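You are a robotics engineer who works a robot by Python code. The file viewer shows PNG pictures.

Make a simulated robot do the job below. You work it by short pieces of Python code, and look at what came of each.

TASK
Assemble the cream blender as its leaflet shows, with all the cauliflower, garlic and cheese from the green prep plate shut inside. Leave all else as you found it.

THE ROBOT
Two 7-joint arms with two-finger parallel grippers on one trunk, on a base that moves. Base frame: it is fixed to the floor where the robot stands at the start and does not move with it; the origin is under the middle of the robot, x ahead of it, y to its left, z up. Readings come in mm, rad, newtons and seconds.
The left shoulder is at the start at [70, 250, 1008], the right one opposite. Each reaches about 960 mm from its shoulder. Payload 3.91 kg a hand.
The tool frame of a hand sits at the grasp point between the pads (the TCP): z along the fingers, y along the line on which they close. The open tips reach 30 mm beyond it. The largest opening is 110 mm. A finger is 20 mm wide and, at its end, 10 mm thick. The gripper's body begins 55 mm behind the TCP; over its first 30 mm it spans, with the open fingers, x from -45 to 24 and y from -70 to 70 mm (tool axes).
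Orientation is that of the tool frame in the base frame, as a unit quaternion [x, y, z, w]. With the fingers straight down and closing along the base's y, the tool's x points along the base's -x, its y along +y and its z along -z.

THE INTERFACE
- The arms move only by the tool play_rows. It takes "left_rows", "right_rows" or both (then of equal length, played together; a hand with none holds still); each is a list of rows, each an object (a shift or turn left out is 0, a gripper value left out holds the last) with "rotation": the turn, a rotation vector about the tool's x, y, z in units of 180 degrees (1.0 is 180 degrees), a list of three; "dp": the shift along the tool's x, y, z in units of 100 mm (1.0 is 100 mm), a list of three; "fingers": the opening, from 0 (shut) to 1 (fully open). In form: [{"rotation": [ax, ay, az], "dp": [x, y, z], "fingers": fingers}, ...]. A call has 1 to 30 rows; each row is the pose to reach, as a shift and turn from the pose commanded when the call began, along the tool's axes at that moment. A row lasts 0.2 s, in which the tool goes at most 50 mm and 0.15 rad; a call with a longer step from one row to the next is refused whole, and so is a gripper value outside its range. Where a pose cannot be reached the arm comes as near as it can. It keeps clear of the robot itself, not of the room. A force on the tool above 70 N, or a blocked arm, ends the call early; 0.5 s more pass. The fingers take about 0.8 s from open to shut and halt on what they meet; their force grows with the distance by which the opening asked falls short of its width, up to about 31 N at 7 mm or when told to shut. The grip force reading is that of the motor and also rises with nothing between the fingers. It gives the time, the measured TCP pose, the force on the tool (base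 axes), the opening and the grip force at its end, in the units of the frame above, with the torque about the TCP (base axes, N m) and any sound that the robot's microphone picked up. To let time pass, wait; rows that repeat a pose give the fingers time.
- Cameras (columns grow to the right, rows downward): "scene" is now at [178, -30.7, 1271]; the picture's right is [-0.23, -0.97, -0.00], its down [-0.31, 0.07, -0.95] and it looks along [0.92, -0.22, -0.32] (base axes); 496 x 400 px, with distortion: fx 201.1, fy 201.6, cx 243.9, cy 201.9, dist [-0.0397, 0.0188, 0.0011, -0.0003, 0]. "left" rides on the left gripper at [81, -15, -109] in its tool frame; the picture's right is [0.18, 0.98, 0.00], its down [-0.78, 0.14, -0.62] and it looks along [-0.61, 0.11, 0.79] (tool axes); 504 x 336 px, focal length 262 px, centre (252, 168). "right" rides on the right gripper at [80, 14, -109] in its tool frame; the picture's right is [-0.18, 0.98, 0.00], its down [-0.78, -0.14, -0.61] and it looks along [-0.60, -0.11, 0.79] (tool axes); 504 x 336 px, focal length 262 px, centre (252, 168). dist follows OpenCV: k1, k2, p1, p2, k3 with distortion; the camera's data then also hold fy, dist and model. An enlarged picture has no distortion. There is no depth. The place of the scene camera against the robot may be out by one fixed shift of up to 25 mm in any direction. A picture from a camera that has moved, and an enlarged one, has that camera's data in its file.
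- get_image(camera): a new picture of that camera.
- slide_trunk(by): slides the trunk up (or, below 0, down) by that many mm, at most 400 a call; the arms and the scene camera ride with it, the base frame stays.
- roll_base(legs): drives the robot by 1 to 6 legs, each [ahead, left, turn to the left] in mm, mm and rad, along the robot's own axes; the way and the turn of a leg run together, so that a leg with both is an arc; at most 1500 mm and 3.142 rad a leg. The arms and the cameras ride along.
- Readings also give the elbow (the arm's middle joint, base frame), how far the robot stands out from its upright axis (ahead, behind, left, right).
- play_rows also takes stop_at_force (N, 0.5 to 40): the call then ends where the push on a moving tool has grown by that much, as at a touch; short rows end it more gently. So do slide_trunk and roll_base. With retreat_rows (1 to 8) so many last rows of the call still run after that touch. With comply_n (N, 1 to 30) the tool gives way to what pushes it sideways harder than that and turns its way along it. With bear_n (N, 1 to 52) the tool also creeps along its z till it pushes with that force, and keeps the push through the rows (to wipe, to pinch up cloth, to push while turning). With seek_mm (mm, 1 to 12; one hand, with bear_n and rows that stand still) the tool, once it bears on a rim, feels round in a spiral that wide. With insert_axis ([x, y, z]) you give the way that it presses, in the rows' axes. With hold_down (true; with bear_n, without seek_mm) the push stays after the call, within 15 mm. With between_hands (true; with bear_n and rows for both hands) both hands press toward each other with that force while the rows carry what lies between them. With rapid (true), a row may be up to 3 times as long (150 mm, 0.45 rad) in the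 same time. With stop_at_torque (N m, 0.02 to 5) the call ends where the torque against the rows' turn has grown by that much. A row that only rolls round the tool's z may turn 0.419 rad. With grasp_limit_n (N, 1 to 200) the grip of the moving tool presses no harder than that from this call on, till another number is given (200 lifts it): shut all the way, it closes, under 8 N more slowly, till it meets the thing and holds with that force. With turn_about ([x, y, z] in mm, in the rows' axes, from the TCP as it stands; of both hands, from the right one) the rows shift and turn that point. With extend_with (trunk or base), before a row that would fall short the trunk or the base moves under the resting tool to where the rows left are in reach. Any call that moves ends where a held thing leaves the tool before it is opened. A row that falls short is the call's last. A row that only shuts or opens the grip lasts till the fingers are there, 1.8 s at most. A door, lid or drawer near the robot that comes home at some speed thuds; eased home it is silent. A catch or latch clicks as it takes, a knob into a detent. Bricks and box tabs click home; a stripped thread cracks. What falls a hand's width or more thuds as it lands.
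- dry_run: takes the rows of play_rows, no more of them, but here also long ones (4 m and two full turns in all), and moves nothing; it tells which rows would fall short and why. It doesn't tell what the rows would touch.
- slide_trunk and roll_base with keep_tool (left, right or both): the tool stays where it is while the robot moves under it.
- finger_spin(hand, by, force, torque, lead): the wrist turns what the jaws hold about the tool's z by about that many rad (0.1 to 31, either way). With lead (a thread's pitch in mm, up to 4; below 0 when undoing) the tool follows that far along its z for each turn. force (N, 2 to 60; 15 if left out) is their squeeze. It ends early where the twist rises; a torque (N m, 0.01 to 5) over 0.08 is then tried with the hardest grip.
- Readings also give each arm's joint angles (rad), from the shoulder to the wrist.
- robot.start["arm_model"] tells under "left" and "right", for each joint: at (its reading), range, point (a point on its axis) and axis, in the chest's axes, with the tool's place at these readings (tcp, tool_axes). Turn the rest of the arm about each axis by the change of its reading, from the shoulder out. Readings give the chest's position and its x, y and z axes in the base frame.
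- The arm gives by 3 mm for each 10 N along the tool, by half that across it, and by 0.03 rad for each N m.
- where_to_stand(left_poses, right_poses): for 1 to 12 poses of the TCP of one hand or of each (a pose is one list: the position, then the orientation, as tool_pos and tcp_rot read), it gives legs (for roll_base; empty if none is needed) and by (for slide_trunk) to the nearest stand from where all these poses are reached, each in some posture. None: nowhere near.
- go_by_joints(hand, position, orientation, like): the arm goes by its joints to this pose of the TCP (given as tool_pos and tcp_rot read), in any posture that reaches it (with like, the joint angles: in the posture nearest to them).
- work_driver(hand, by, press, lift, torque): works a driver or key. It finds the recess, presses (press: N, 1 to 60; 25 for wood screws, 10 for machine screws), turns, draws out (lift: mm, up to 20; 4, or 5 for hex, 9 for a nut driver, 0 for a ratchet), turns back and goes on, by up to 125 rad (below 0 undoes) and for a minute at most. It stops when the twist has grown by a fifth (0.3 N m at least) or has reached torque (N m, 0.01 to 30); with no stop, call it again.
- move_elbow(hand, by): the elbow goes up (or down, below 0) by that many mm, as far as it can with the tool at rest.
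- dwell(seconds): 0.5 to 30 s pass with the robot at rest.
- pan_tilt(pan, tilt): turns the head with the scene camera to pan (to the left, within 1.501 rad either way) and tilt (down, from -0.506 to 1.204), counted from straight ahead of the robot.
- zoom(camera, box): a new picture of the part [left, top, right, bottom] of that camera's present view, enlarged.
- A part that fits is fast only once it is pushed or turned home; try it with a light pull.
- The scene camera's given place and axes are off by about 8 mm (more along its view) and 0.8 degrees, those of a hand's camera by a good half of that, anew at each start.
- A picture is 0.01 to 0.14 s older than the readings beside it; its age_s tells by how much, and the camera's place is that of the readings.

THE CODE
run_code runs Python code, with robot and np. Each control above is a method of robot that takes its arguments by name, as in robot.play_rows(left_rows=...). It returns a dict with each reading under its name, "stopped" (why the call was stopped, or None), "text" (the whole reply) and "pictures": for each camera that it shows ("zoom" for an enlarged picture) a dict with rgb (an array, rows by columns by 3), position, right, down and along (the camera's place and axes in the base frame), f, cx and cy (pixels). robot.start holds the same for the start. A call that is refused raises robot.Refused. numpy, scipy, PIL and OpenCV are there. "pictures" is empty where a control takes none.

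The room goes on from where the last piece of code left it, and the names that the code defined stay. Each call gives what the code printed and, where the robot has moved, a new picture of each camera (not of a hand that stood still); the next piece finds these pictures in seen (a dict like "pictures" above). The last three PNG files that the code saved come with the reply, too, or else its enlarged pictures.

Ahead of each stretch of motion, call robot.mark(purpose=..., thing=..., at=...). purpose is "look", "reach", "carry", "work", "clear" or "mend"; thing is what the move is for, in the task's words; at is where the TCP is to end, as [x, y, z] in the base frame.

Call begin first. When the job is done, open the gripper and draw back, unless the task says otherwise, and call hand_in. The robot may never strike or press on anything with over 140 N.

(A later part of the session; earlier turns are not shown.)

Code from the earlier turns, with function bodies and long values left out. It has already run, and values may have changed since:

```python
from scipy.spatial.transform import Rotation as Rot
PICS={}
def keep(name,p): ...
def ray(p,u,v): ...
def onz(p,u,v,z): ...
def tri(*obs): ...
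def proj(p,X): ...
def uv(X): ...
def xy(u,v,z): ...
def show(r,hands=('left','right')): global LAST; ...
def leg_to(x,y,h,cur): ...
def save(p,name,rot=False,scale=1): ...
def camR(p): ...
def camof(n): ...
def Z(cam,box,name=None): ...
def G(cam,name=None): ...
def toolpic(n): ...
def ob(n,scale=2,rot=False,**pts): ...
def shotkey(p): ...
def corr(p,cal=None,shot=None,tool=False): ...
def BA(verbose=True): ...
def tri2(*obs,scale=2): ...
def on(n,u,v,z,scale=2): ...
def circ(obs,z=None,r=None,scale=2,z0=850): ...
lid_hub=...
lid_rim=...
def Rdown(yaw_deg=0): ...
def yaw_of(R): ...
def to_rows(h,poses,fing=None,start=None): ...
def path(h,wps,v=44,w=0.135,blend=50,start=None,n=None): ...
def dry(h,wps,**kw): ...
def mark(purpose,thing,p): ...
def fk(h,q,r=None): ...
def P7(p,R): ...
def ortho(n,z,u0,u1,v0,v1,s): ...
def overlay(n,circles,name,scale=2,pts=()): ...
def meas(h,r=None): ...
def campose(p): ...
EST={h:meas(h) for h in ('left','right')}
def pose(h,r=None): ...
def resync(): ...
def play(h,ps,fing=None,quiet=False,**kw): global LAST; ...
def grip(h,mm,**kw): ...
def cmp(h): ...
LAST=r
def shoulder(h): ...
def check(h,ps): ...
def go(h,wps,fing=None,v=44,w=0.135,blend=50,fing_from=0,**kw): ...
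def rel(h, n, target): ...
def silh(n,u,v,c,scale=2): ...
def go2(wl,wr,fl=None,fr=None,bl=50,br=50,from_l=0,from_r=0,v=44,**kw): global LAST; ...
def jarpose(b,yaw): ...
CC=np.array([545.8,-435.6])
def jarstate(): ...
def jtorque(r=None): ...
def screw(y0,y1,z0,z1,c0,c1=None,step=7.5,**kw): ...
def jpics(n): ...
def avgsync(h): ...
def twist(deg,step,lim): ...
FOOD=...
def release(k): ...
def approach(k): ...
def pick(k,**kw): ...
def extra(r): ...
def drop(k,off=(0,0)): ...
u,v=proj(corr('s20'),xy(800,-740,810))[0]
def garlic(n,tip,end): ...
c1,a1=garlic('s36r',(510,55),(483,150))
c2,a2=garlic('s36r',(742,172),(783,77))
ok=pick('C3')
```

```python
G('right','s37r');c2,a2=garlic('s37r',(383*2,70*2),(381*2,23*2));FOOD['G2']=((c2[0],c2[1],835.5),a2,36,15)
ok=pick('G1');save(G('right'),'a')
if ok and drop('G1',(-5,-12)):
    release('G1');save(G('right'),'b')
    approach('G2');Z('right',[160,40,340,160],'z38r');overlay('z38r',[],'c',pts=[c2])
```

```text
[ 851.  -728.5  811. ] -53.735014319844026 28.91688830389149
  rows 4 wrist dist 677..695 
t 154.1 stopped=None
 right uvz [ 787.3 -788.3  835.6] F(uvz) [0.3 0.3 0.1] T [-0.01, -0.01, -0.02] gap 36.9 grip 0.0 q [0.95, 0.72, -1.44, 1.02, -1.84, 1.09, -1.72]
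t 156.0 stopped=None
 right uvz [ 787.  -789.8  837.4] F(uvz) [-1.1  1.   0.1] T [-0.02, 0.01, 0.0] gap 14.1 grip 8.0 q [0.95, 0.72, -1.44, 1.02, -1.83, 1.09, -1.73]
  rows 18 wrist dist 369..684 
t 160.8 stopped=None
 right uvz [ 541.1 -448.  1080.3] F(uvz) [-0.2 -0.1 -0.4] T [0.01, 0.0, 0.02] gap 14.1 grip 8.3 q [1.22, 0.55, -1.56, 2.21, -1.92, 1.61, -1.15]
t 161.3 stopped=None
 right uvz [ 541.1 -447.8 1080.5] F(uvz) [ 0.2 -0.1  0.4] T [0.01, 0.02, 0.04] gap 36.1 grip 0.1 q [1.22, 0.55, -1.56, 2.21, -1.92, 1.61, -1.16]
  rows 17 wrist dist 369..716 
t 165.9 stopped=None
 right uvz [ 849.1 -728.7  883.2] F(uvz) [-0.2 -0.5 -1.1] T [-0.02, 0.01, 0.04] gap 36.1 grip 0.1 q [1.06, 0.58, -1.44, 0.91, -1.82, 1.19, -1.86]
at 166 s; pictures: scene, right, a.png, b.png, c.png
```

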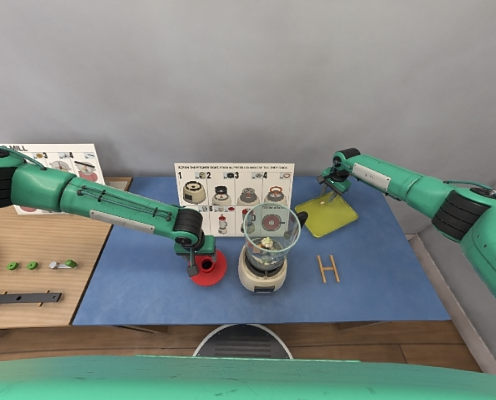

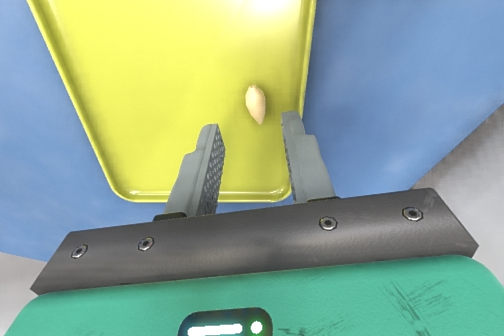

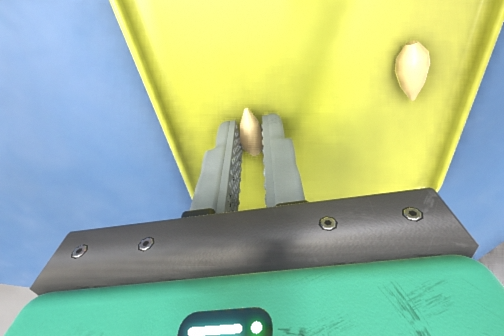

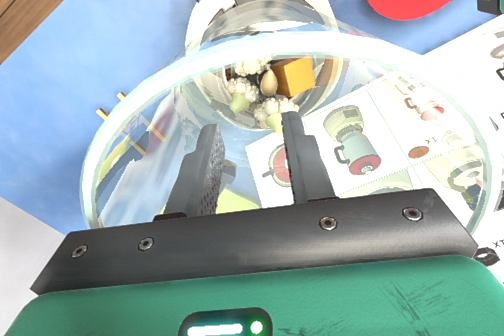

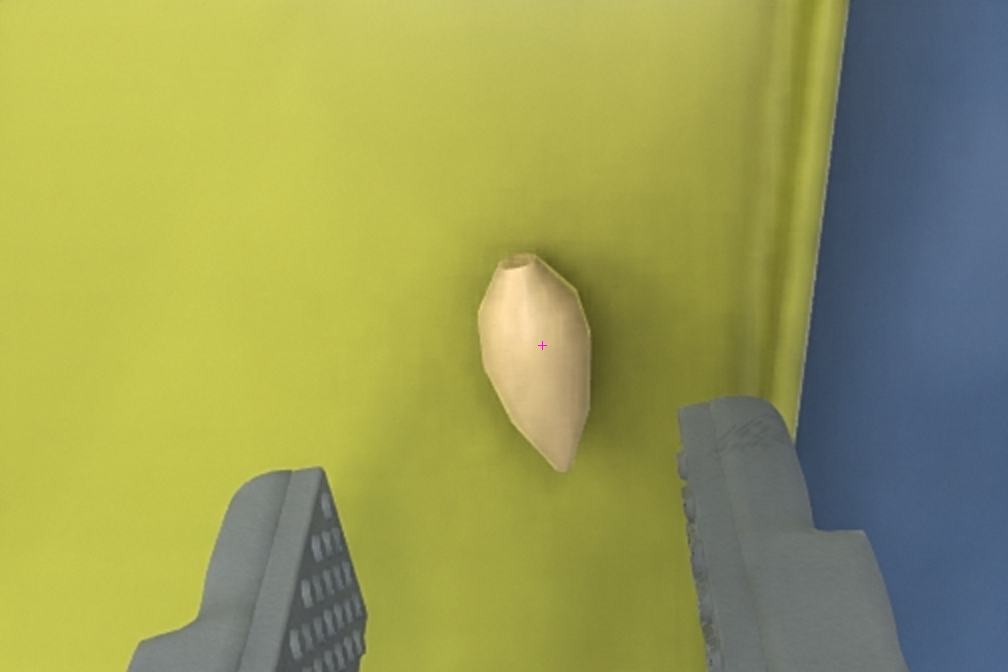

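```python
c=on('z38r',535,345,811);print(c,on('z38r',748,345,804))
FOOD['G2']=((c[0],c[1],835),a2,27,15)
ok=pick('G2');save(G('right'),'a')
if ok and drop('G2',(-5,10)):
    release('G2');save(Z('right',[150,5,360,145]),'b',False,2)
```

```text
[ 850.1 -728.9  811. ] [ 877.3 -719.1  804. ]
  rows 4 wrist dist 718..736 
t 167.0 stopped=None
 right uvz [ 850.8 -729.2  834.4] F(uvz) [-1.2  0.6  0. ] T [-0.02, -0.02, -0.02] gap 27.9 grip 0.1 q [1.02, 0.48, -1.44, 0.73, -1.81, 1.12, -1.94]
t 168.7 stopped=None
 right uvz [ 851.5 -727.9  835.4] F(uvz) [0. 0. 0.] T [0.02, -0.02, 0.0] gap 14.5 grip 6.1 q [1.02, 0.48, -1.44, 0.73, -1.81, 1.12, -1.94]
  rows 18 wrist dist 380..726 
t 173.1 stopped=None
 right uvz [ 539.8 -431.2 1085.2] F(uvz) [-0.6  0.1 -0.6] T [0.01, 0.0, 0.01] gap 14.5 grip 5.9 q [1.23, 0.5, -1.56, 2.19, -1.91, 1.62, -1.12]
t 173.8 stopped=None
 right uvz [ 540.2 -431.5 1084.7] F(uvz) [ 0.2 -0.1 -0.5] T [0.01, 0.01, 0.01] gap 26.6 grip 0.1 q [1.23, 0.5, -1.56, 2.19, -1.91, 1.62, -1.12]
at 174 s; pictures: scene, right, a.png, b.png
```

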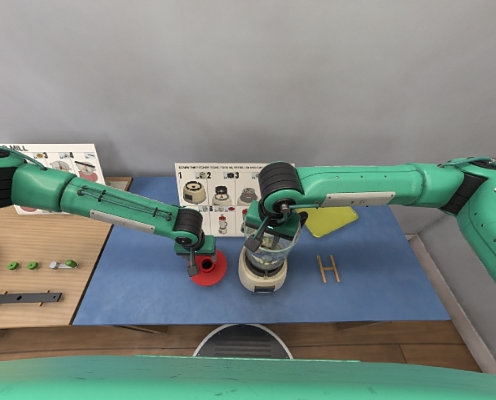

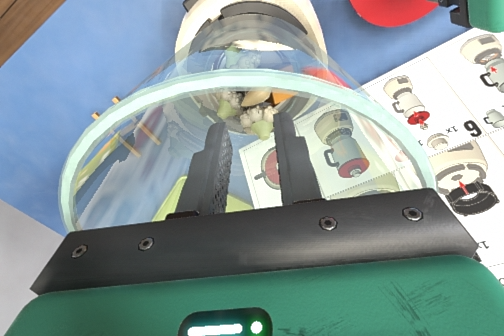

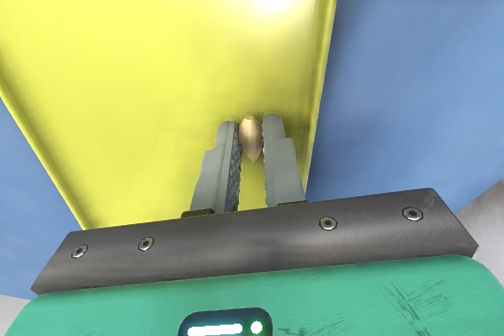

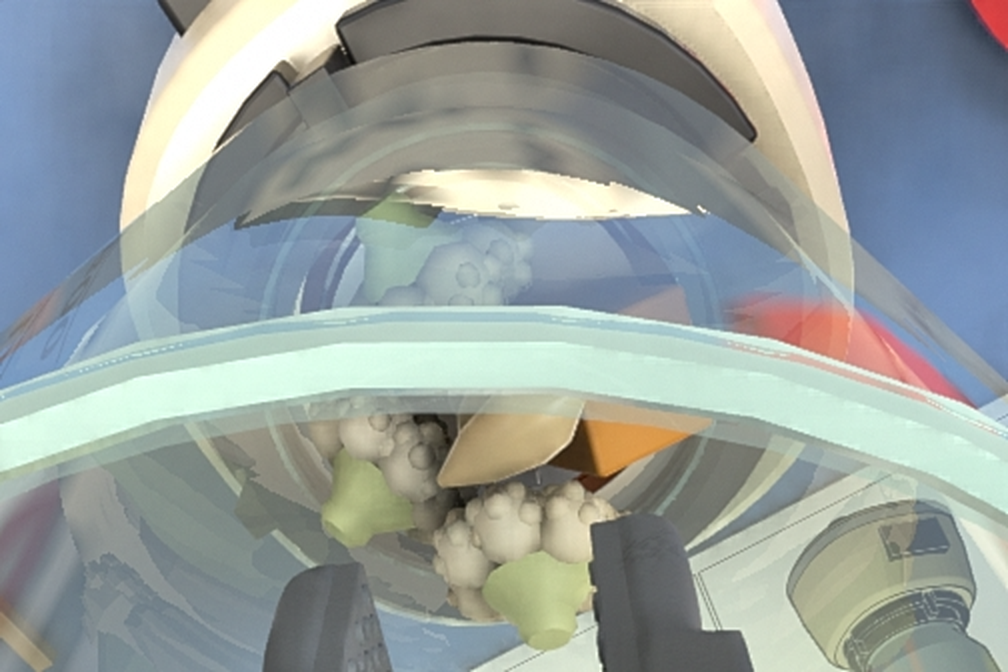

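```python
lh=circ({'z32l':[(225,410),(262,300),(340,240),(425,222),(520,245),(590,300),(627,415),(590,525),(510,588),(430,604),(330,580),(255,510)]},r=27.7,z0=838);print(lh)
lid_hub['z7l_lid']=[(428,490),(470,408),(545,381),(625,410),(659,487),(620,565),(540,592),(460,562)];lid_hub['z32l']=[(225,410),(340,240),(425,222),(590,300),(627,415),(510,588),(430,604),(255,510)]
lid_rim['z7l_lid']=[(258,420),(340,243),(545,163),(740,237),(826,420),(790,550)];lid_rim['z32l']=[(810,2),(890,160),(913,295),(880,480),(790,610)]
print(circ(lid_hub),circ(lid_rim))
print('wall',on('s3_right',93,135,0,1),on('s3_right',140,128,0,1),on('s20r',22,68,0,1),on('s20r',65,58,0,1))
q=dict(PICS['z24l']);q.update(f=261.6,cx=252,cy=168);PICS['s24l']=q
for z in (250,300,350): print('column',on('s24l',372,62,z,1),on('s24l',392,3,z,1),'base',on('s24l',320,108,z,1),on('s24l',408,94,z,1),on('s24l',462,10,z,1))
o,d=ray(corr('s24l'),503,172);o=uv(o);d=uv(d);print([o+d*(z-o[2])/d[2] for z in (700,800,900)])
save('z20r_cap','a',False,2)
```

```text
(array([ 553.3, -238.4,  834.4,   27.7]), 0.28)
(array([ 553.1, -239. ,  836.6,   27.6]), 0.47) (array([ 552.8, -239.3,  819.1,   69.9]), 0.29)
wall [ 1121.  -1850.5     0. ] [ 1129.9 -1545.3     0. ] [ 1099.5 -1865.5     0. ] [ 1062.8 -1632.      0. ]
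column [  86.6 -278.9  250. ] [  88.1 -454.1  250. ] base [224.5 -92.3 250. ] [ -85.4 -179.3  250. ] [-130.8 -454.   250. ]
column [ 107.2 -291.1  300. ] [ 108.7 -457.2  300. ] base [ 238.  -114.1  300. ] [ -55.8 -196.6  300. ] [ -98.9 -457.1  300. ]
column [ 127.8 -303.2  350. ] [ 129.2 -460.3  350. ] base [ 251.4 -135.9  350. ] [ -26.3 -213.9  350. ] [ -67.  -460.1  350. ]
[array([-124.2, -170.1,  700. ]), array([  -6. , -236.8,  800. ]), array([ 112.3, -303.5,  900. ])]
at 174 s; pictures: a.png
```

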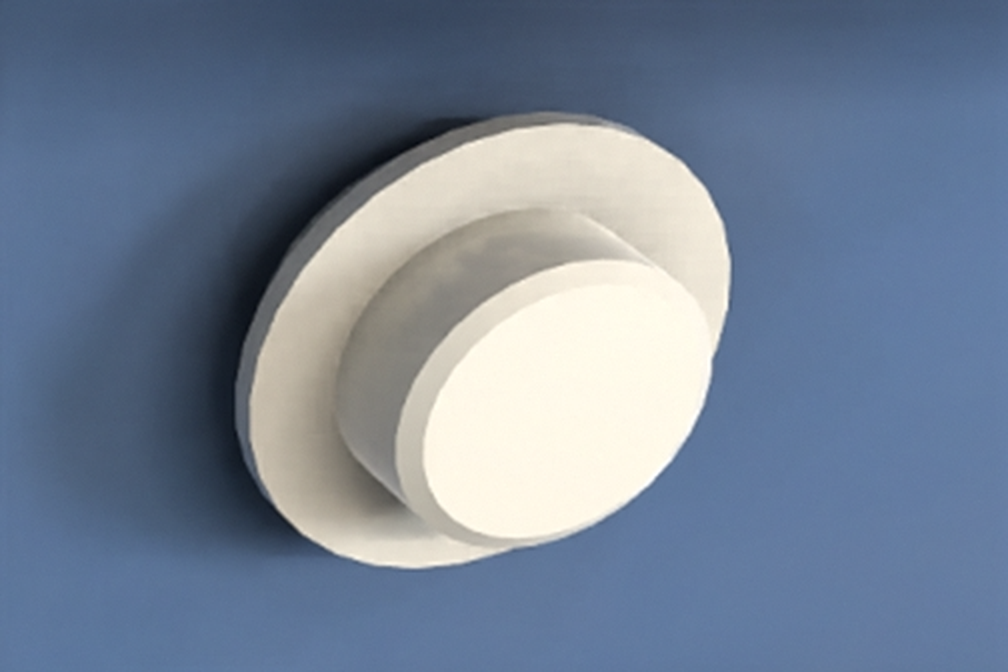

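```python
Rcap=Rot.from_euler('x',45,degrees=True)*Rdown(-90);print(Rcap.as_matrix())
print(campose(PICS['z32l'])[0],EST['left'][0],meas('left')[0])
avgsync('left')
q,R=pose('right')
L=np.array([553.2,-238.7,850.5])
mark('reach','lid',L)
r=go2([(L+[0,0,35],Rdown(0)),(L,Rdown(0))],[((q[0],q[1],1205),R),((660,-660,1170),None),((812,-650,1000),Rcap)],bl=15,br=[40,60],fl=72,fr=46,from_r=4)
r=grip('left',0)
cmp('left');print(fk('right',LAST['right_joint angles'])[0])
save(Z('left',[115,20,385,200],'z40l'),'a',False,2)
u,v=proj(corr('s20'),xy(*CC,985))[0]
save(Z('scene',[u-30,v-24,u+30,v+24],'z40s'),'b',False,2)
```

```text
[[-0.   1.   0. ]
 [ 0.7  0.   0.7]
 [ 0.7  0.  -0.7]]
[ 551.7 -227.6  916.2] [ 552.1 -227.5  918. ] [ 551.8 -226.6  916.7]
  rows 15 wrist dist 447..492 
  rows 15 wrist dist 376..666 
t 177.3 stopped=None
 left uvz [ 554.2 -237.8  850.7] F(uvz) [ 0.3 -0.3 -1. ] T [-0.01, -0.03, -0.04] gap 72.0 grip 0.0 q [1.2, 0.56, -2.13, 1.88, 0.95, -1.01, 1.61]
 right uvz [ 813.  -648.5  999.6] F(uvz) [ 1.1 -0.1  0.6] T [-0.02, -0.01, -0.01] gap 45.7 grip 0.1 q [0.95, 0.76, -1.15, 1.18, -1.17, 1.18, -1.47]
t 178.2 stopped=None
 left uvz [ 553.4 -237.6  852.3] F(uvz) [-0.  -0.1  2. ] T [-0.06, 0.12, 0.01] gap 54.1 grip 30.8 q [1.2, 0.56, -2.13, 1.88, 0.95, -1.01, 1.6]
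est [ 553.6 -238.   851.2] yaw -0.05 z axis mrad [0. 0.]
meas [ 553.4 -237.6  852.3] yaw -0.09 z axis mrad [0. 0.]
cam [ 554.5 -237.5  853.6] yaw -0.17 z axis mrad [-0.9 -0. ]
[[ 216.4 -546.1 1385.1]
 [ 215.8 -621.7 1385.2]
 [ 285.8 -705.1 1334.7]
 [ 464.1 -886.6 1216.2]
 [ 578.  -864.6 1185.6]
 [ 809.8 -779.9 1136.1]
 [ 809.8 -741.1 1097.2]
 [ 810.  -645.8 1001.5]]
at 178 s; pictures: scene, right, left, a.png, b.png
```

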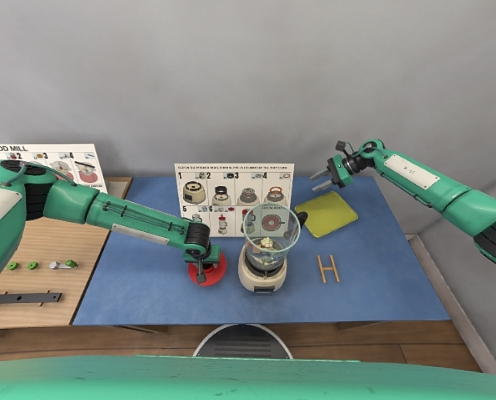

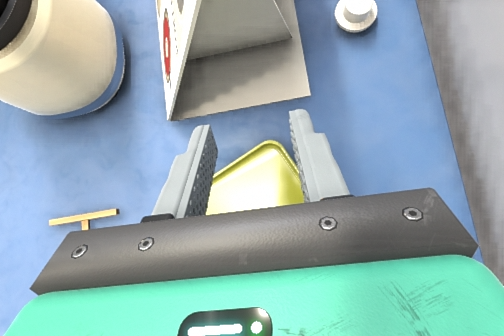

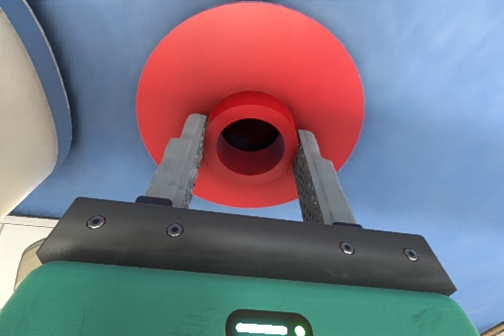

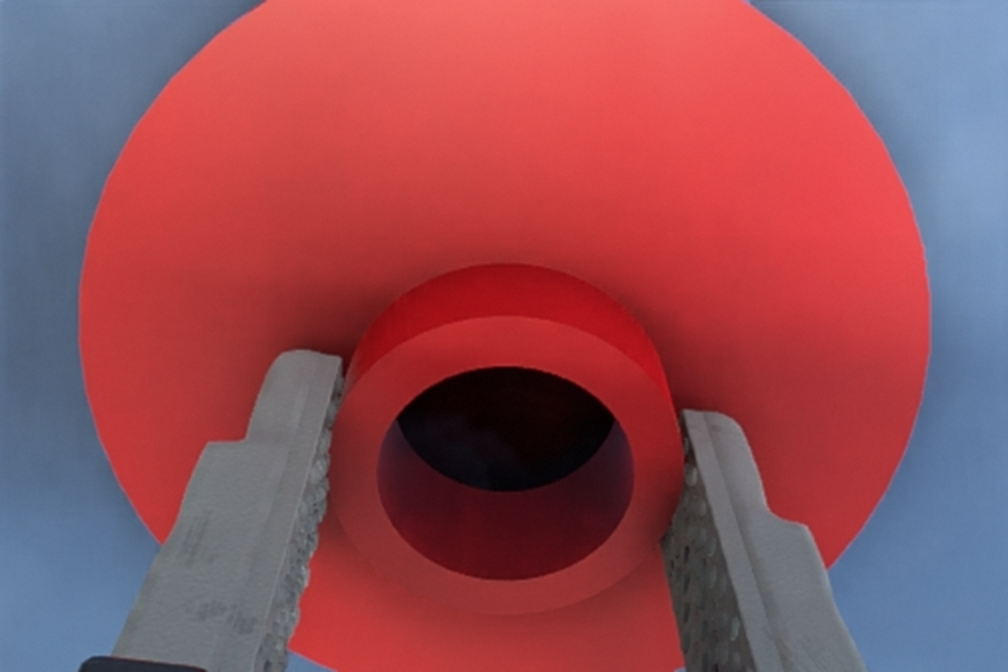

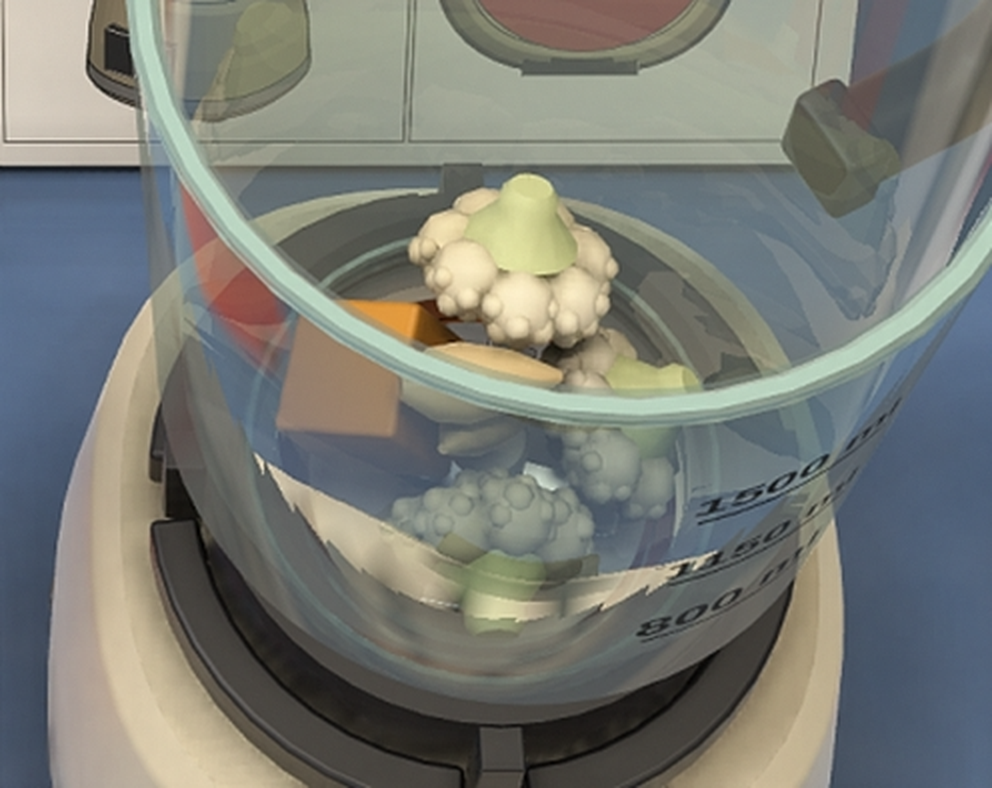

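```python
u,v=proj(corr('s20'),xy(*CC,1130))[0];BOXT=[u-45,v-33,u+45,v+39]
save(Z('scene',BOXT,'z40s_rim'),'a',False,2)
Z('right',[320,0,395,50],'z40r_cap')
p,R=pose('left')
mark('carry','lid',(546.5,-436.3,1169))
r=go('left',[((p[0],p[1],900),R),((555,-245,1230),None),((546.5,-436.3,1228),Rdown(-15)),((546.5,-436.3,1194),Rdown(-15))],blend=[20,70,25])
cmp('left')
save(Z('scene',BOXT,'z41s'),'b',False,2)
save(Z('left',[115,0,385,180],'z41l'),'c',False,2)
```

```text
rows 15 wrist dist 357..478 
t 181.7 stopped=None
 left uvz [ 545.5 -437.8 1194.6] F(uvz) [-0.3  0.5  0.1] T [-0.01, 0.02, 0.0] gap 54.1 grip 30.8 q [1.78, 0.16, -1.75, 2.01, 1.69, -1.35, 1.56]
est [ 546.2 -436.8 1194.2] yaw -15.04 z axis mrad [ 0.4 -0.9]
meas [ 545.5 -437.8 1194.6] yaw -15.12 z axis mrad [ 1.2 -2.5]
cam [ 546.1 -438.8 1194.8] yaw -15.01 z axis mrad [ 2.4 -2.5]
at 182 s; pictures: scene, left, a.png, b.png, c.png
```

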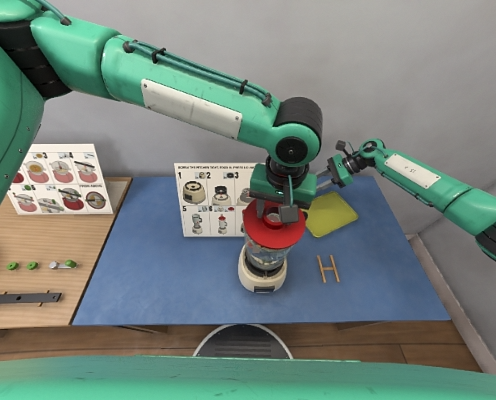

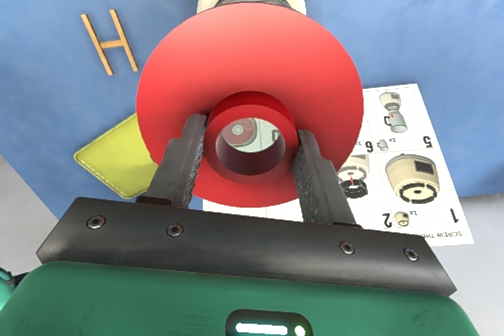

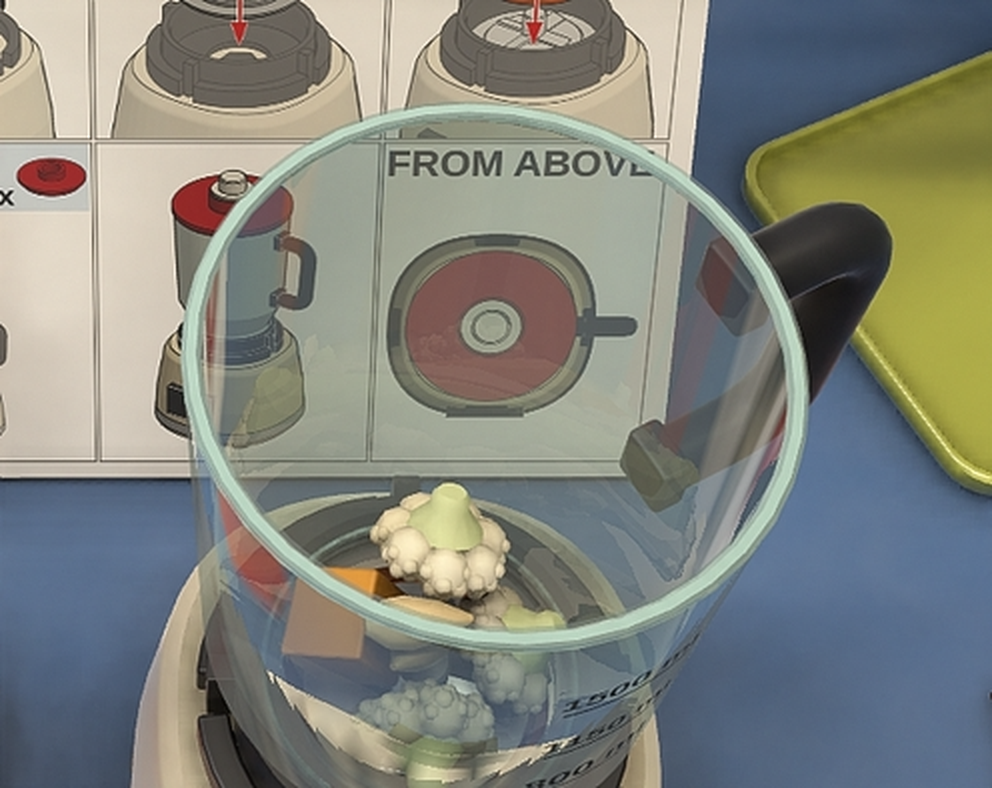

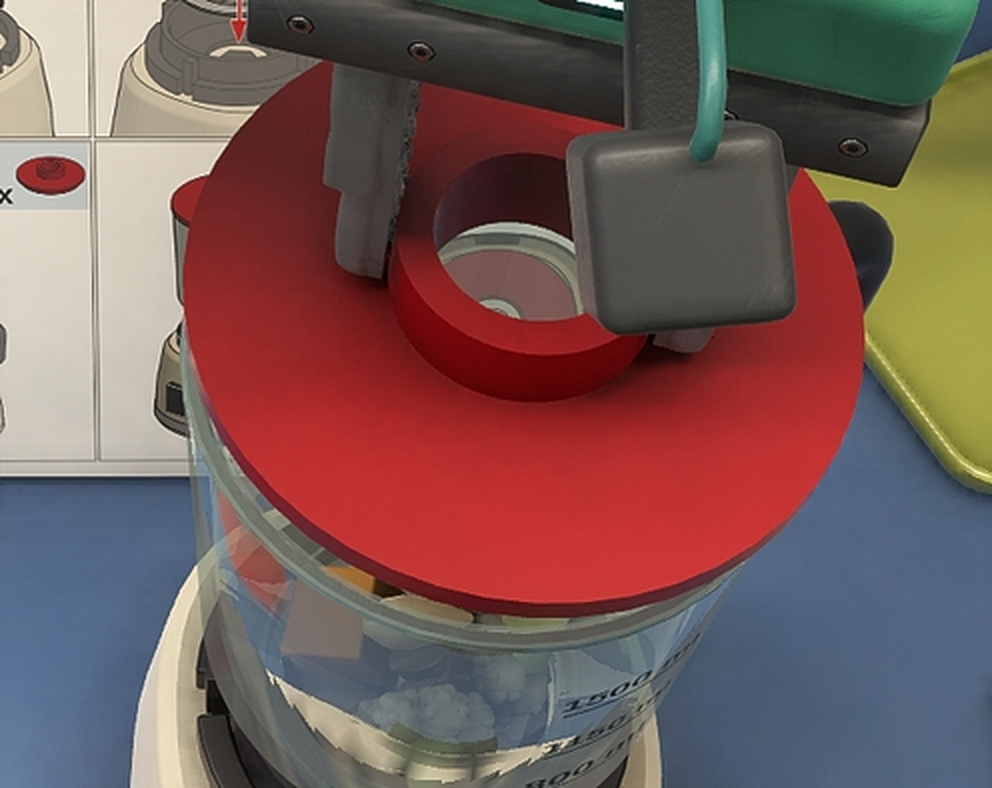

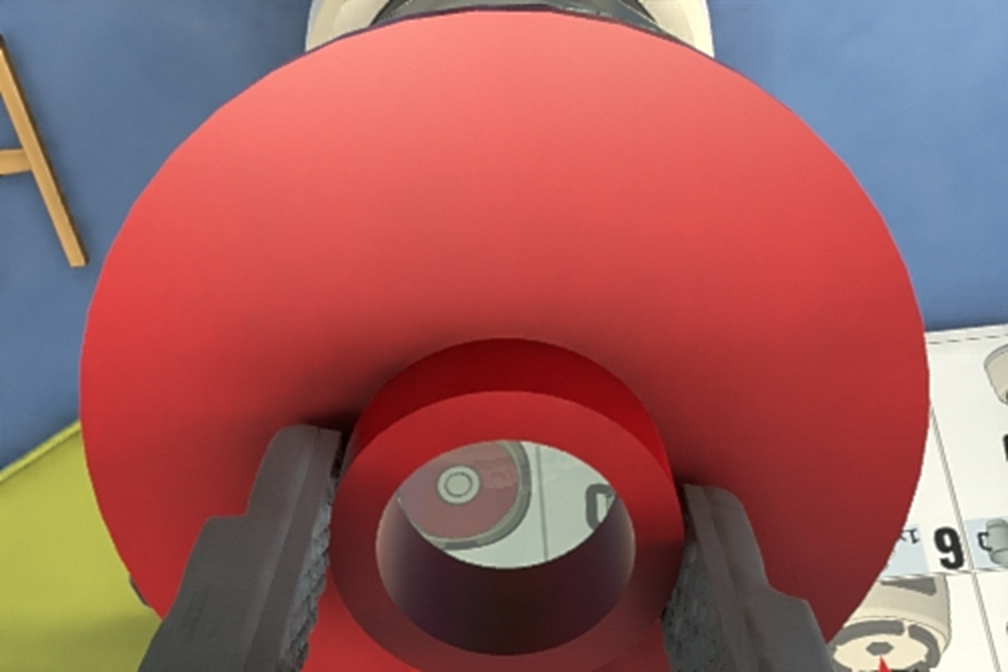

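```python
RIM=[(182,340),(215,228),(310,135),(450,101),(600,128),(735,222),(808,410),(775,540),(680,620),(550,650),(400,622),(260,530)]
print(circ({'z40s_rim':RIM},z=1129.7),circ({'z40s_rim':RIM},r=68.6,z0=1130))
LR=[(183,270),(215,160),(270,98),(830,208),(864,330),(820,480),(720,568),(560,604),(400,572),(270,478),(205,375)]
b=circ({'z41l':[(80,400),(125,215),(270,78),(500,11),(720,65),(870,205),(930,380),(900,545),(130,580)]},r=69.9,z0=1160);print(b)
print(circ({'z41s':LR},z=b[0][2]),circ({'z41s':LR},r=69.9,z0=1160))
print(circ({'s31l':[(243,250),(265,160),(330,78),(410,37),(500,26),(600,44),(690,103),(740,180),(756,255)]},r=68.5,z0=1130))
```

```text
(array([ 546.9, -438. , 1129.7,   68.3]), 1.03) (array([ 548. , -438.3, 1127.9,   68.6]), 1.03)
(array([ 376.2, -422. , 1446.8,   69.9]), 0.25)
(array([ 365.3, -388.9, 1446.8,   17.6]), 0.11) (array([ 545.7, -440.2, 1158.6,   69.9]), 0.45)
(array([ 549.3, -438.3, 1128.5,   68.5]), 0.35)
at 182 s; pictures: none, as the robot has not moved
```

```python
LP=[(80,400),(125,215),(270,78),(500,11),(720,65),(870,205),(930,380),(900,545),(130,580)]
b=circ({'z41l':LP},z=1161);print(b,circ({'z41s':LR},z=1161))
d=np.array([2.3,1.4])
p,R=pose('left');t=p[:2]+d
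r=go('left',[((t[0],t[1],1188),Rdown(-15)),((t[0],t[1],1163),Rdown(-15))],v=4,blend=2,stop_at_force=8)
cmp('left')
save(Z('scene',BOXT,'z42s'),'b',False,2)
```

```text
(array([ 546. , -438.9, 1161. ,   69.3]), 0.25) (array([ 544.2, -439.8, 1161. ,   69.5]), 0.44)
  rows 10 wrist dist 452..454 
t 183.9 stopped=stopped in row 9 (left hand): the force on the tool changed by as much as was asked; the commanded pose now lies on the row's line, as far along as the tool got
 left uvz [ 546.5 -436.4 1174.1] F(uvz) [0.1 1.8 1. ] T [-0.02, 0.05, -0.03] gap 54.1 grip 31.3 q [1.75, 0.16, -1.78, 2.01, 1.65, -1.34, 1.56]
est [ 546.5 -436.4 1174.1] yaw -15.12 z axis mrad [0. 0.]
meas [ 546.5 -436.4 1174.1] yaw -15.12 z axis mrad [0. 0.]
cam [ 545.6 -437.4 1174.3] yaw -15.08 z axis mrad [ 0.9 -0.5]
at 184 s; pictures: scene, left, b.png
```

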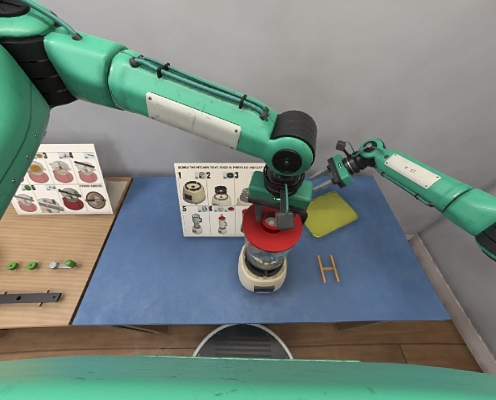

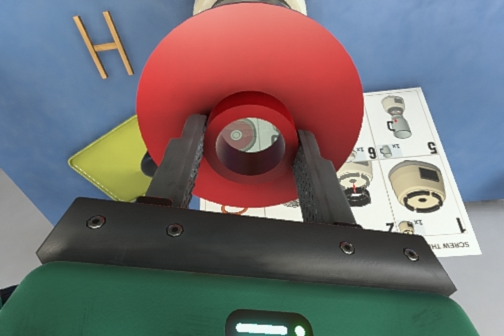

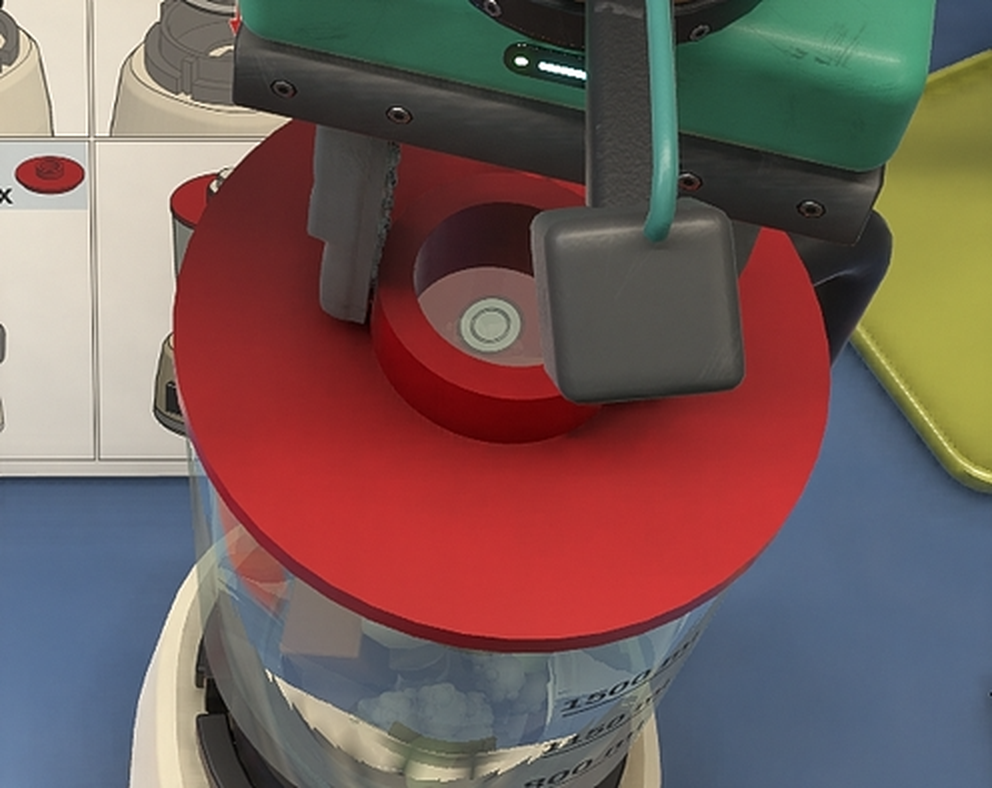

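```python
p,R=pose('left');t=np.array([547.0,-436.0])
mark('work','press the lid till it clicks',(*t,1168))
r=go('left',[((t[0],t[1],1155),Rdown(-15))],v=3,stop_at_force=35)
cmp('left')
save(Z('scene',BOXT,'z43s'),'b',False,2)
```

```text
rows 8 wrist dist 452..454 
t 186.3 stopped=stopped in row 8 (left hand): the force on the tool changed by as much as was asked; the commanded pose now lies on the row's line, as far along as the tool got
 left uvz [ 546.1 -436.6 1169.9] F(uvz) [-1.   1.7  0.8] T [0.05, -0.08, 0.05] gap 54.1 grip 30.9 q [1.74, 0.16, -1.78, 2.01, 1.64, -1.34, 1.57]
    heard : snap
est [ 546.1 -436.6 1169.9] yaw -14.89 z axis mrad [ 5.7 -1.9]
meas [ 546.1 -436.6 1169.9] yaw -14.89 z axis mrad [ 5.7 -1.9]
cam [ 545.9 -437.2 1170.6] yaw -14.96 z axis mrad [ 5.2 -2.2]
at 186 s; pictures: scene, left, b.png
```

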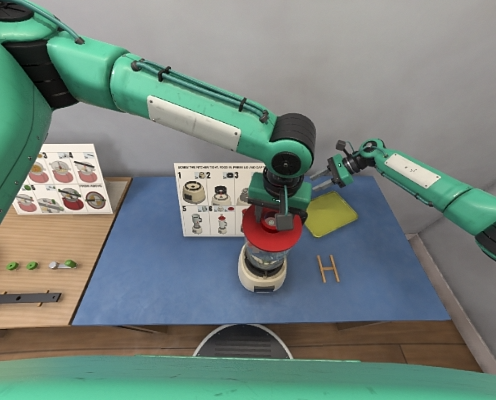

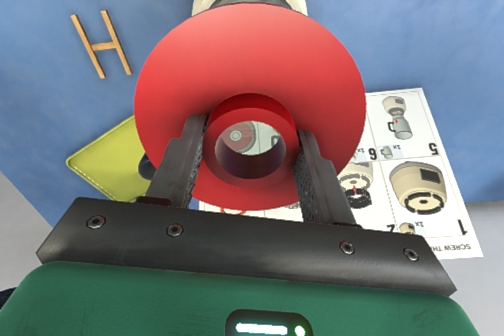

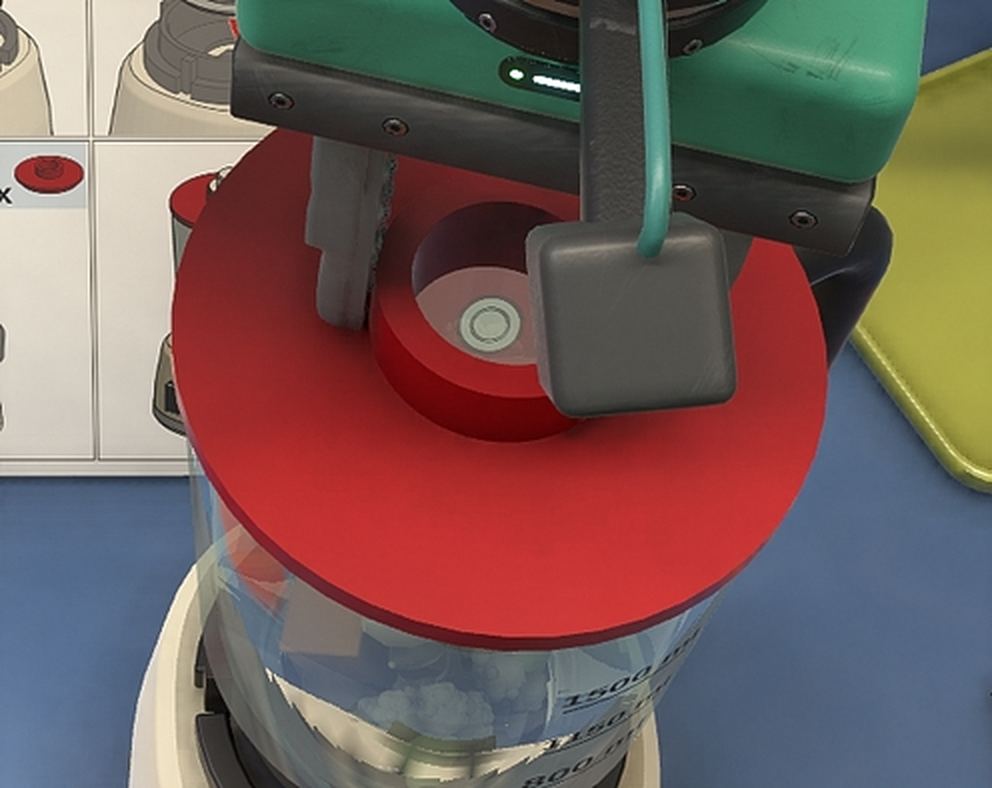

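```python
p,R=pose('left')
mark('work','check the lid with a light pull',p+[0,0,3])
r=play('left',[(p+[0,0,1.0*i],R) for i in range(1,7)],stop_at_force=5)
cmp('left')
save(Z('scene',BOXT,'z44s'),'b',False,2)
print(circ({'z43s':[(171,320),(200,215),(270,133),(827,375),(790,505),(690,603),(530,637),(390,608),(260,520),(195,420)]},r=69.6,z0=1140))
print(circ({'z43s':[(690,613),(530,650),(390,620),(260,531)]},r=69.6,z=1134.5))
```

```text
t 187.8 stopped=stopped in row 5 (left hand): the force on the tool changed by as much as was asked; the commanded pose now lies on the row's line, as far along as the tool got
 left uvz [ 545.8 -436.4 1169.8] F(uvz) [ 1.5  0.3 -0.7] T [0.0, -0.06, -0.03] gap 54.1 grip 30.9 q [1.74, 0.16, -1.78, 2.01, 1.63, -1.34, 1.57]
est [ 545.8 -436.4 1169.8] yaw -14.89 z axis mrad [ 8.2 -0.7]
meas [ 545.8 -436.4 1169.8] yaw -14.89 z axis mrad [ 8.2 -0.7]
cam [ 546.2 -436.4 1169.6] yaw -14.91 z axis mrad [ 6.1 -1. ]
(array([ 546.4, -438.3, 1139.7,   69.6]), 0.53)
(array([ 545.7, -439.9, 1134.5,   69.6]), 0.1)
at 188 s; pictures: scene, b.png
```

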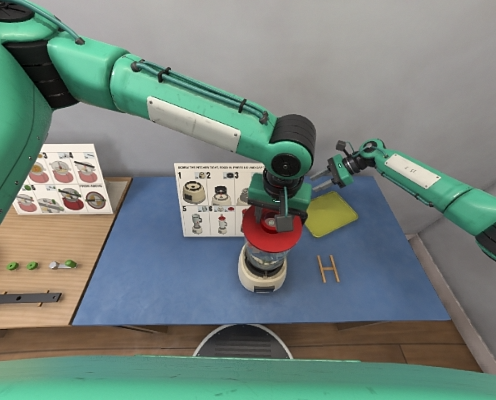

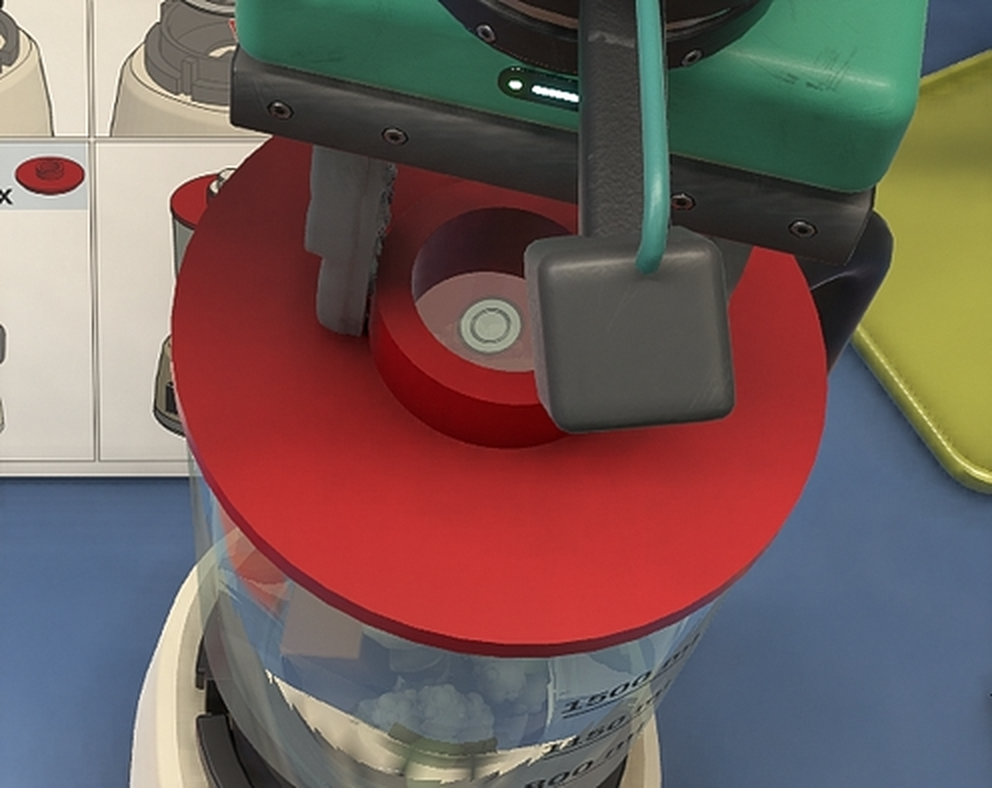

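```python
mark('clear','lid',(545,-150,1220))
grip('left',72)
p,R=pose('left')
r=go('left',[((p[0],p[1],1222),R),((548,-150,1222),Rdown(-15))],blend=22)
mark('reach','cap',(945,-463,844))
show(robot.roll_base(legs=[[130,0,0]]));resync()
G('right','s45r');u,v=proj(corr('s45r'),xy(945,-449,815))[0];print(u,v)
save(Z('right',[u-45,max(0,v-30),u+45,max(0,v-30)+60],'z45r_cap'),'a',False,2)
save('z40r_cap','b',False,2)
```

```text
t 188.3 stopped=None
 left uvz [ 545.8 -436.8 1170.3] F(uvz) [ 0.7  1.2 -0.3] T [0.04, 0.0, 0.01] gap 72.0 grip 0.0 q [1.74, 0.16, -1.78, 2.01, 1.64, -1.34, 1.57]
  rows 9 wrist dist 330..451 
t 190.6 stopped=None
 left uvz [ 548.4 -150.7 1223.9] F(uvz) [-0.1  0.1  0.2] T [0.01, 0.0, 0.0] gap 72.0 grip 0.0 q [1.86, 1.01, -1.79, 2.37, 1.7, -1.49, 1.08]
t 192.6 stopped=None
 left uvz [ 677.4 -152.7 1223.9] F(uvz) [ 0.6 -0.   0.6] T [0.0, 0.02, 0.0] gap 72.0 grip 0.0 q [1.86, 1.01, -1.79, 2.37, 1.7, -1.49, 1.08]
 right uvz [ 939.8 -651.4  998.6] F(uvz) [-0.7 -0.2 -0.6] T [0.0, 0.02, 0.01] gap 45.7 grip 0.2 q [0.96, 0.77, -1.17, 1.18, -1.15, 1.18, -1.47]
257.54700102571474 29.101007115463318
at 193 s; pictures: scene, right, left, a.png, b.png
```

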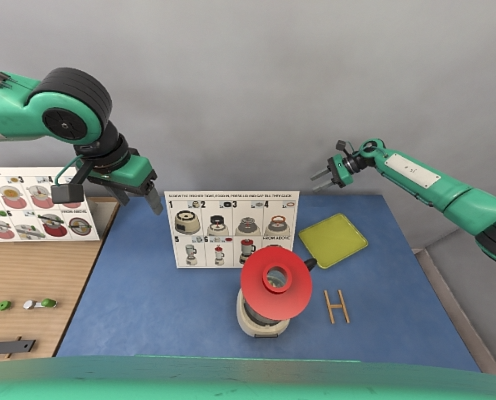

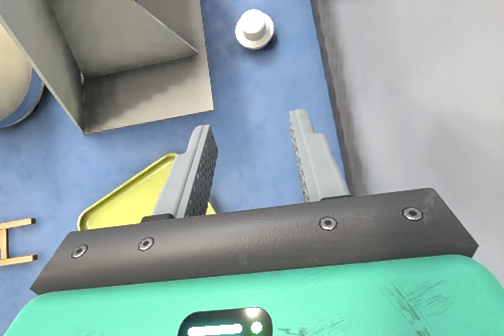

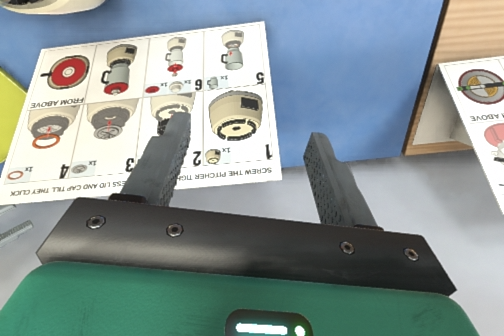

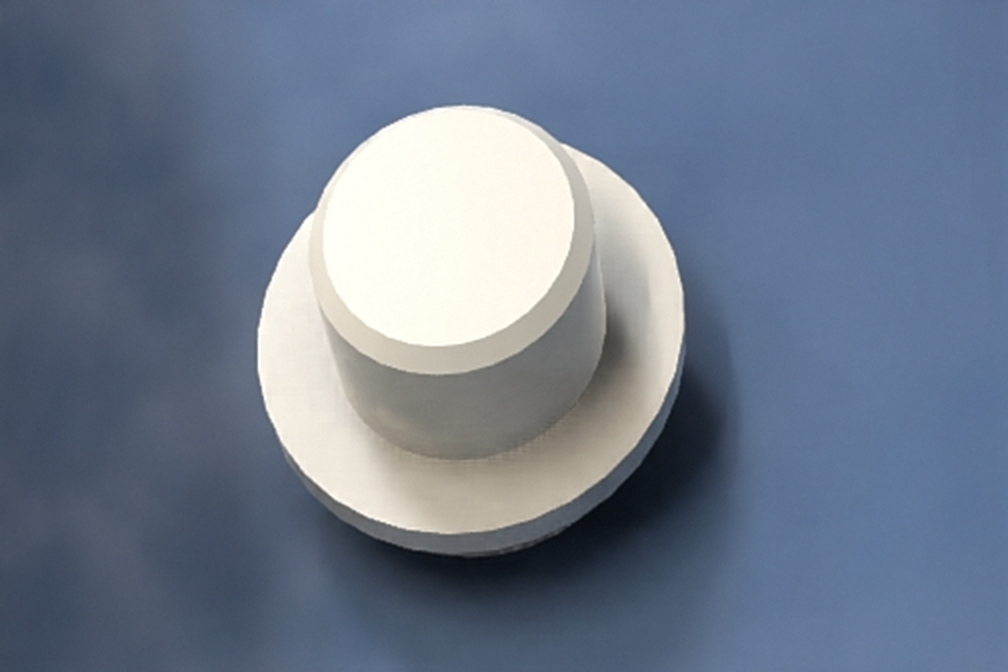

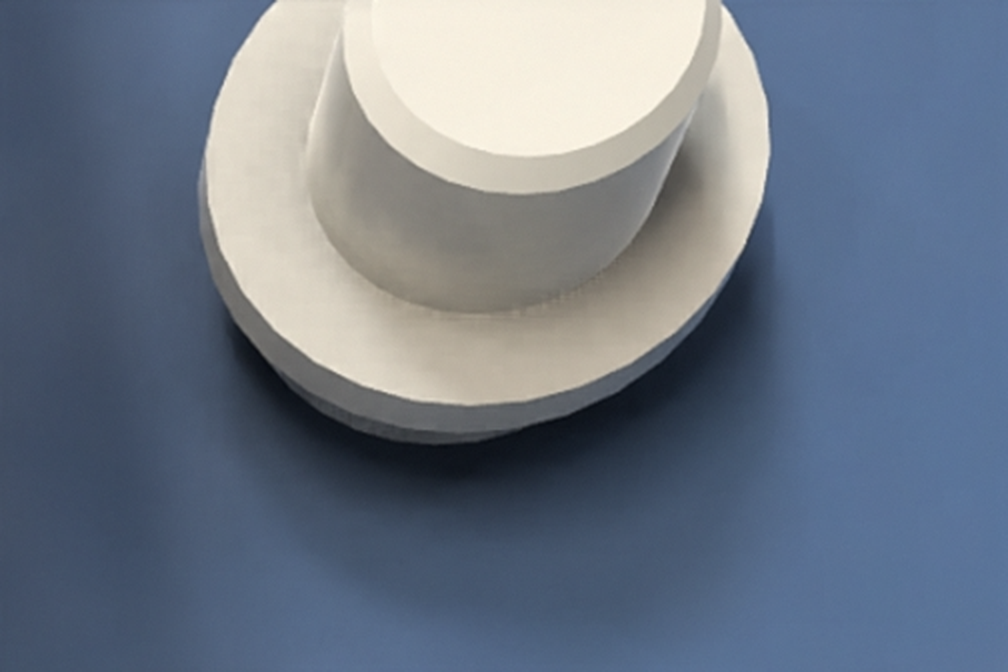

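```python
cap_top={'z45r_cap':[(322,240),(365,148),(460,107),(545,140),(574,210),(530,305),(430,346),(350,310)],'z18r_cap':[(442,470),(500,365),(650,302),(741,385),(680,490),(530,548)],'z20r_cap':[(423,450),(480,340),(620,282),(711,370),(650,482),(510,538)],'z40r_cap':[(372,20),(420,118),(520,156),(640,110),(704,10)]}
cap_fl={'z45r_cap':[(257,350),(285,255),(310,478),(450,533),(590,483),(668,385),(685,310),(640,195)],'z18r_cap':[(250,430),(320,265),(460,165),(610,135),(715,175),(749,260),(400,560),(295,520)],'z20r_cap':[(248,420),(320,250),(450,150),(580,124),(690,165),(731,265),(410,569),(295,525)],'z40r_cap':[(206,170),(240,50),(250,300),(460,406),(640,350),(745,235),(770,140)]}
print(circ(cap_top,z0=830),circ(cap_fl,z0=815))
print(circ({'z45r_cap':[(307,250),(335,335),(430,374),(550,325),(595,215)]},z=830))
print('prop',on('s45r',198,53,802,1),on('s45r',84,77,802,1),on('s45r',213,109,802,1))
o,d=ray(corr('s45r'),103,1);o=uv(o);d=uv(d);print(o+d*(-463-o[1])/d[1])
```

```text
(array([ 941.2, -454.5,  840.5,   14.1]), 1.15) (array([ 941. , -455.6,  824. ,   24.4]), 1.19)
(array([ 940.6, -447.8,  830. ,   16.2]), 0.18)
prop [ 858.8 -457.1  802. ] [ 684.7 -459.   802. ] [ 871.4 -540.5  802. ]
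[ 805.6 -463.   921.4]
at 193 s; pictures: none, as the robot has not moved
```

```python
def leafclear():
    P=fk('right',LAST['right_joint angles'])[0];e=np.linspace([684,-546,803],[835,-544,1064],30);top=np.linspace([835,-544,1064],[830,-124,1064],30);E=np.vstack([e,top])
    A=np.vstack([np.linspace(P[3],P[5],30),np.linspace(P[5],P[7],20)]);print('arm axis to leaflet edge',np.linalg.norm(A[:,None]-E[None],axis=2).min())
TC=np.array([941,-469,852.8]);zt=Rcap.apply([0,0,1])
print(check('right',[(TC-50*zt,Rcap),(TC,Rcap),(TC-[0,0,6],Rcap)]))
mark('reach','cap',TC)
r=go('right',[(TC-55*zt,Rcap)],fing=52,grasp_limit_n=200)
leafclear();cmp('right')
save(Z('right',[185,45,320,135],'z46r'),'a',False,2)
```

```text
rows 3 wrist dist 698..721 
True
  rows 6 wrist dist 668..697 
t 194.1 stopped=None
 right uvz [ 939.3 -505.   890.7] F(uvz) [-0.5  0.8  0.6] T [0.02, 0.01, -0.02] gap 51.4 grip 0.0 q [0.88, 0.48, -1.24, 1.01, -1.26, 0.98, -1.45]
arm axis to leaflet edge 131.76714358947558
est [ 940.4 -506.9  891.3] yaw -89.99 z axis mrad [ -0.1 706.8]
meas [ 939.3 -505.   890.7] yaw -89.98 z axis mrad [ -0.3 706.2]
cam [ 937.8 -507.4  890.1] yaw -90.08 z axis mrad [  0.7 702.9]
at 194 s; pictures: scene, right, a.png
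```

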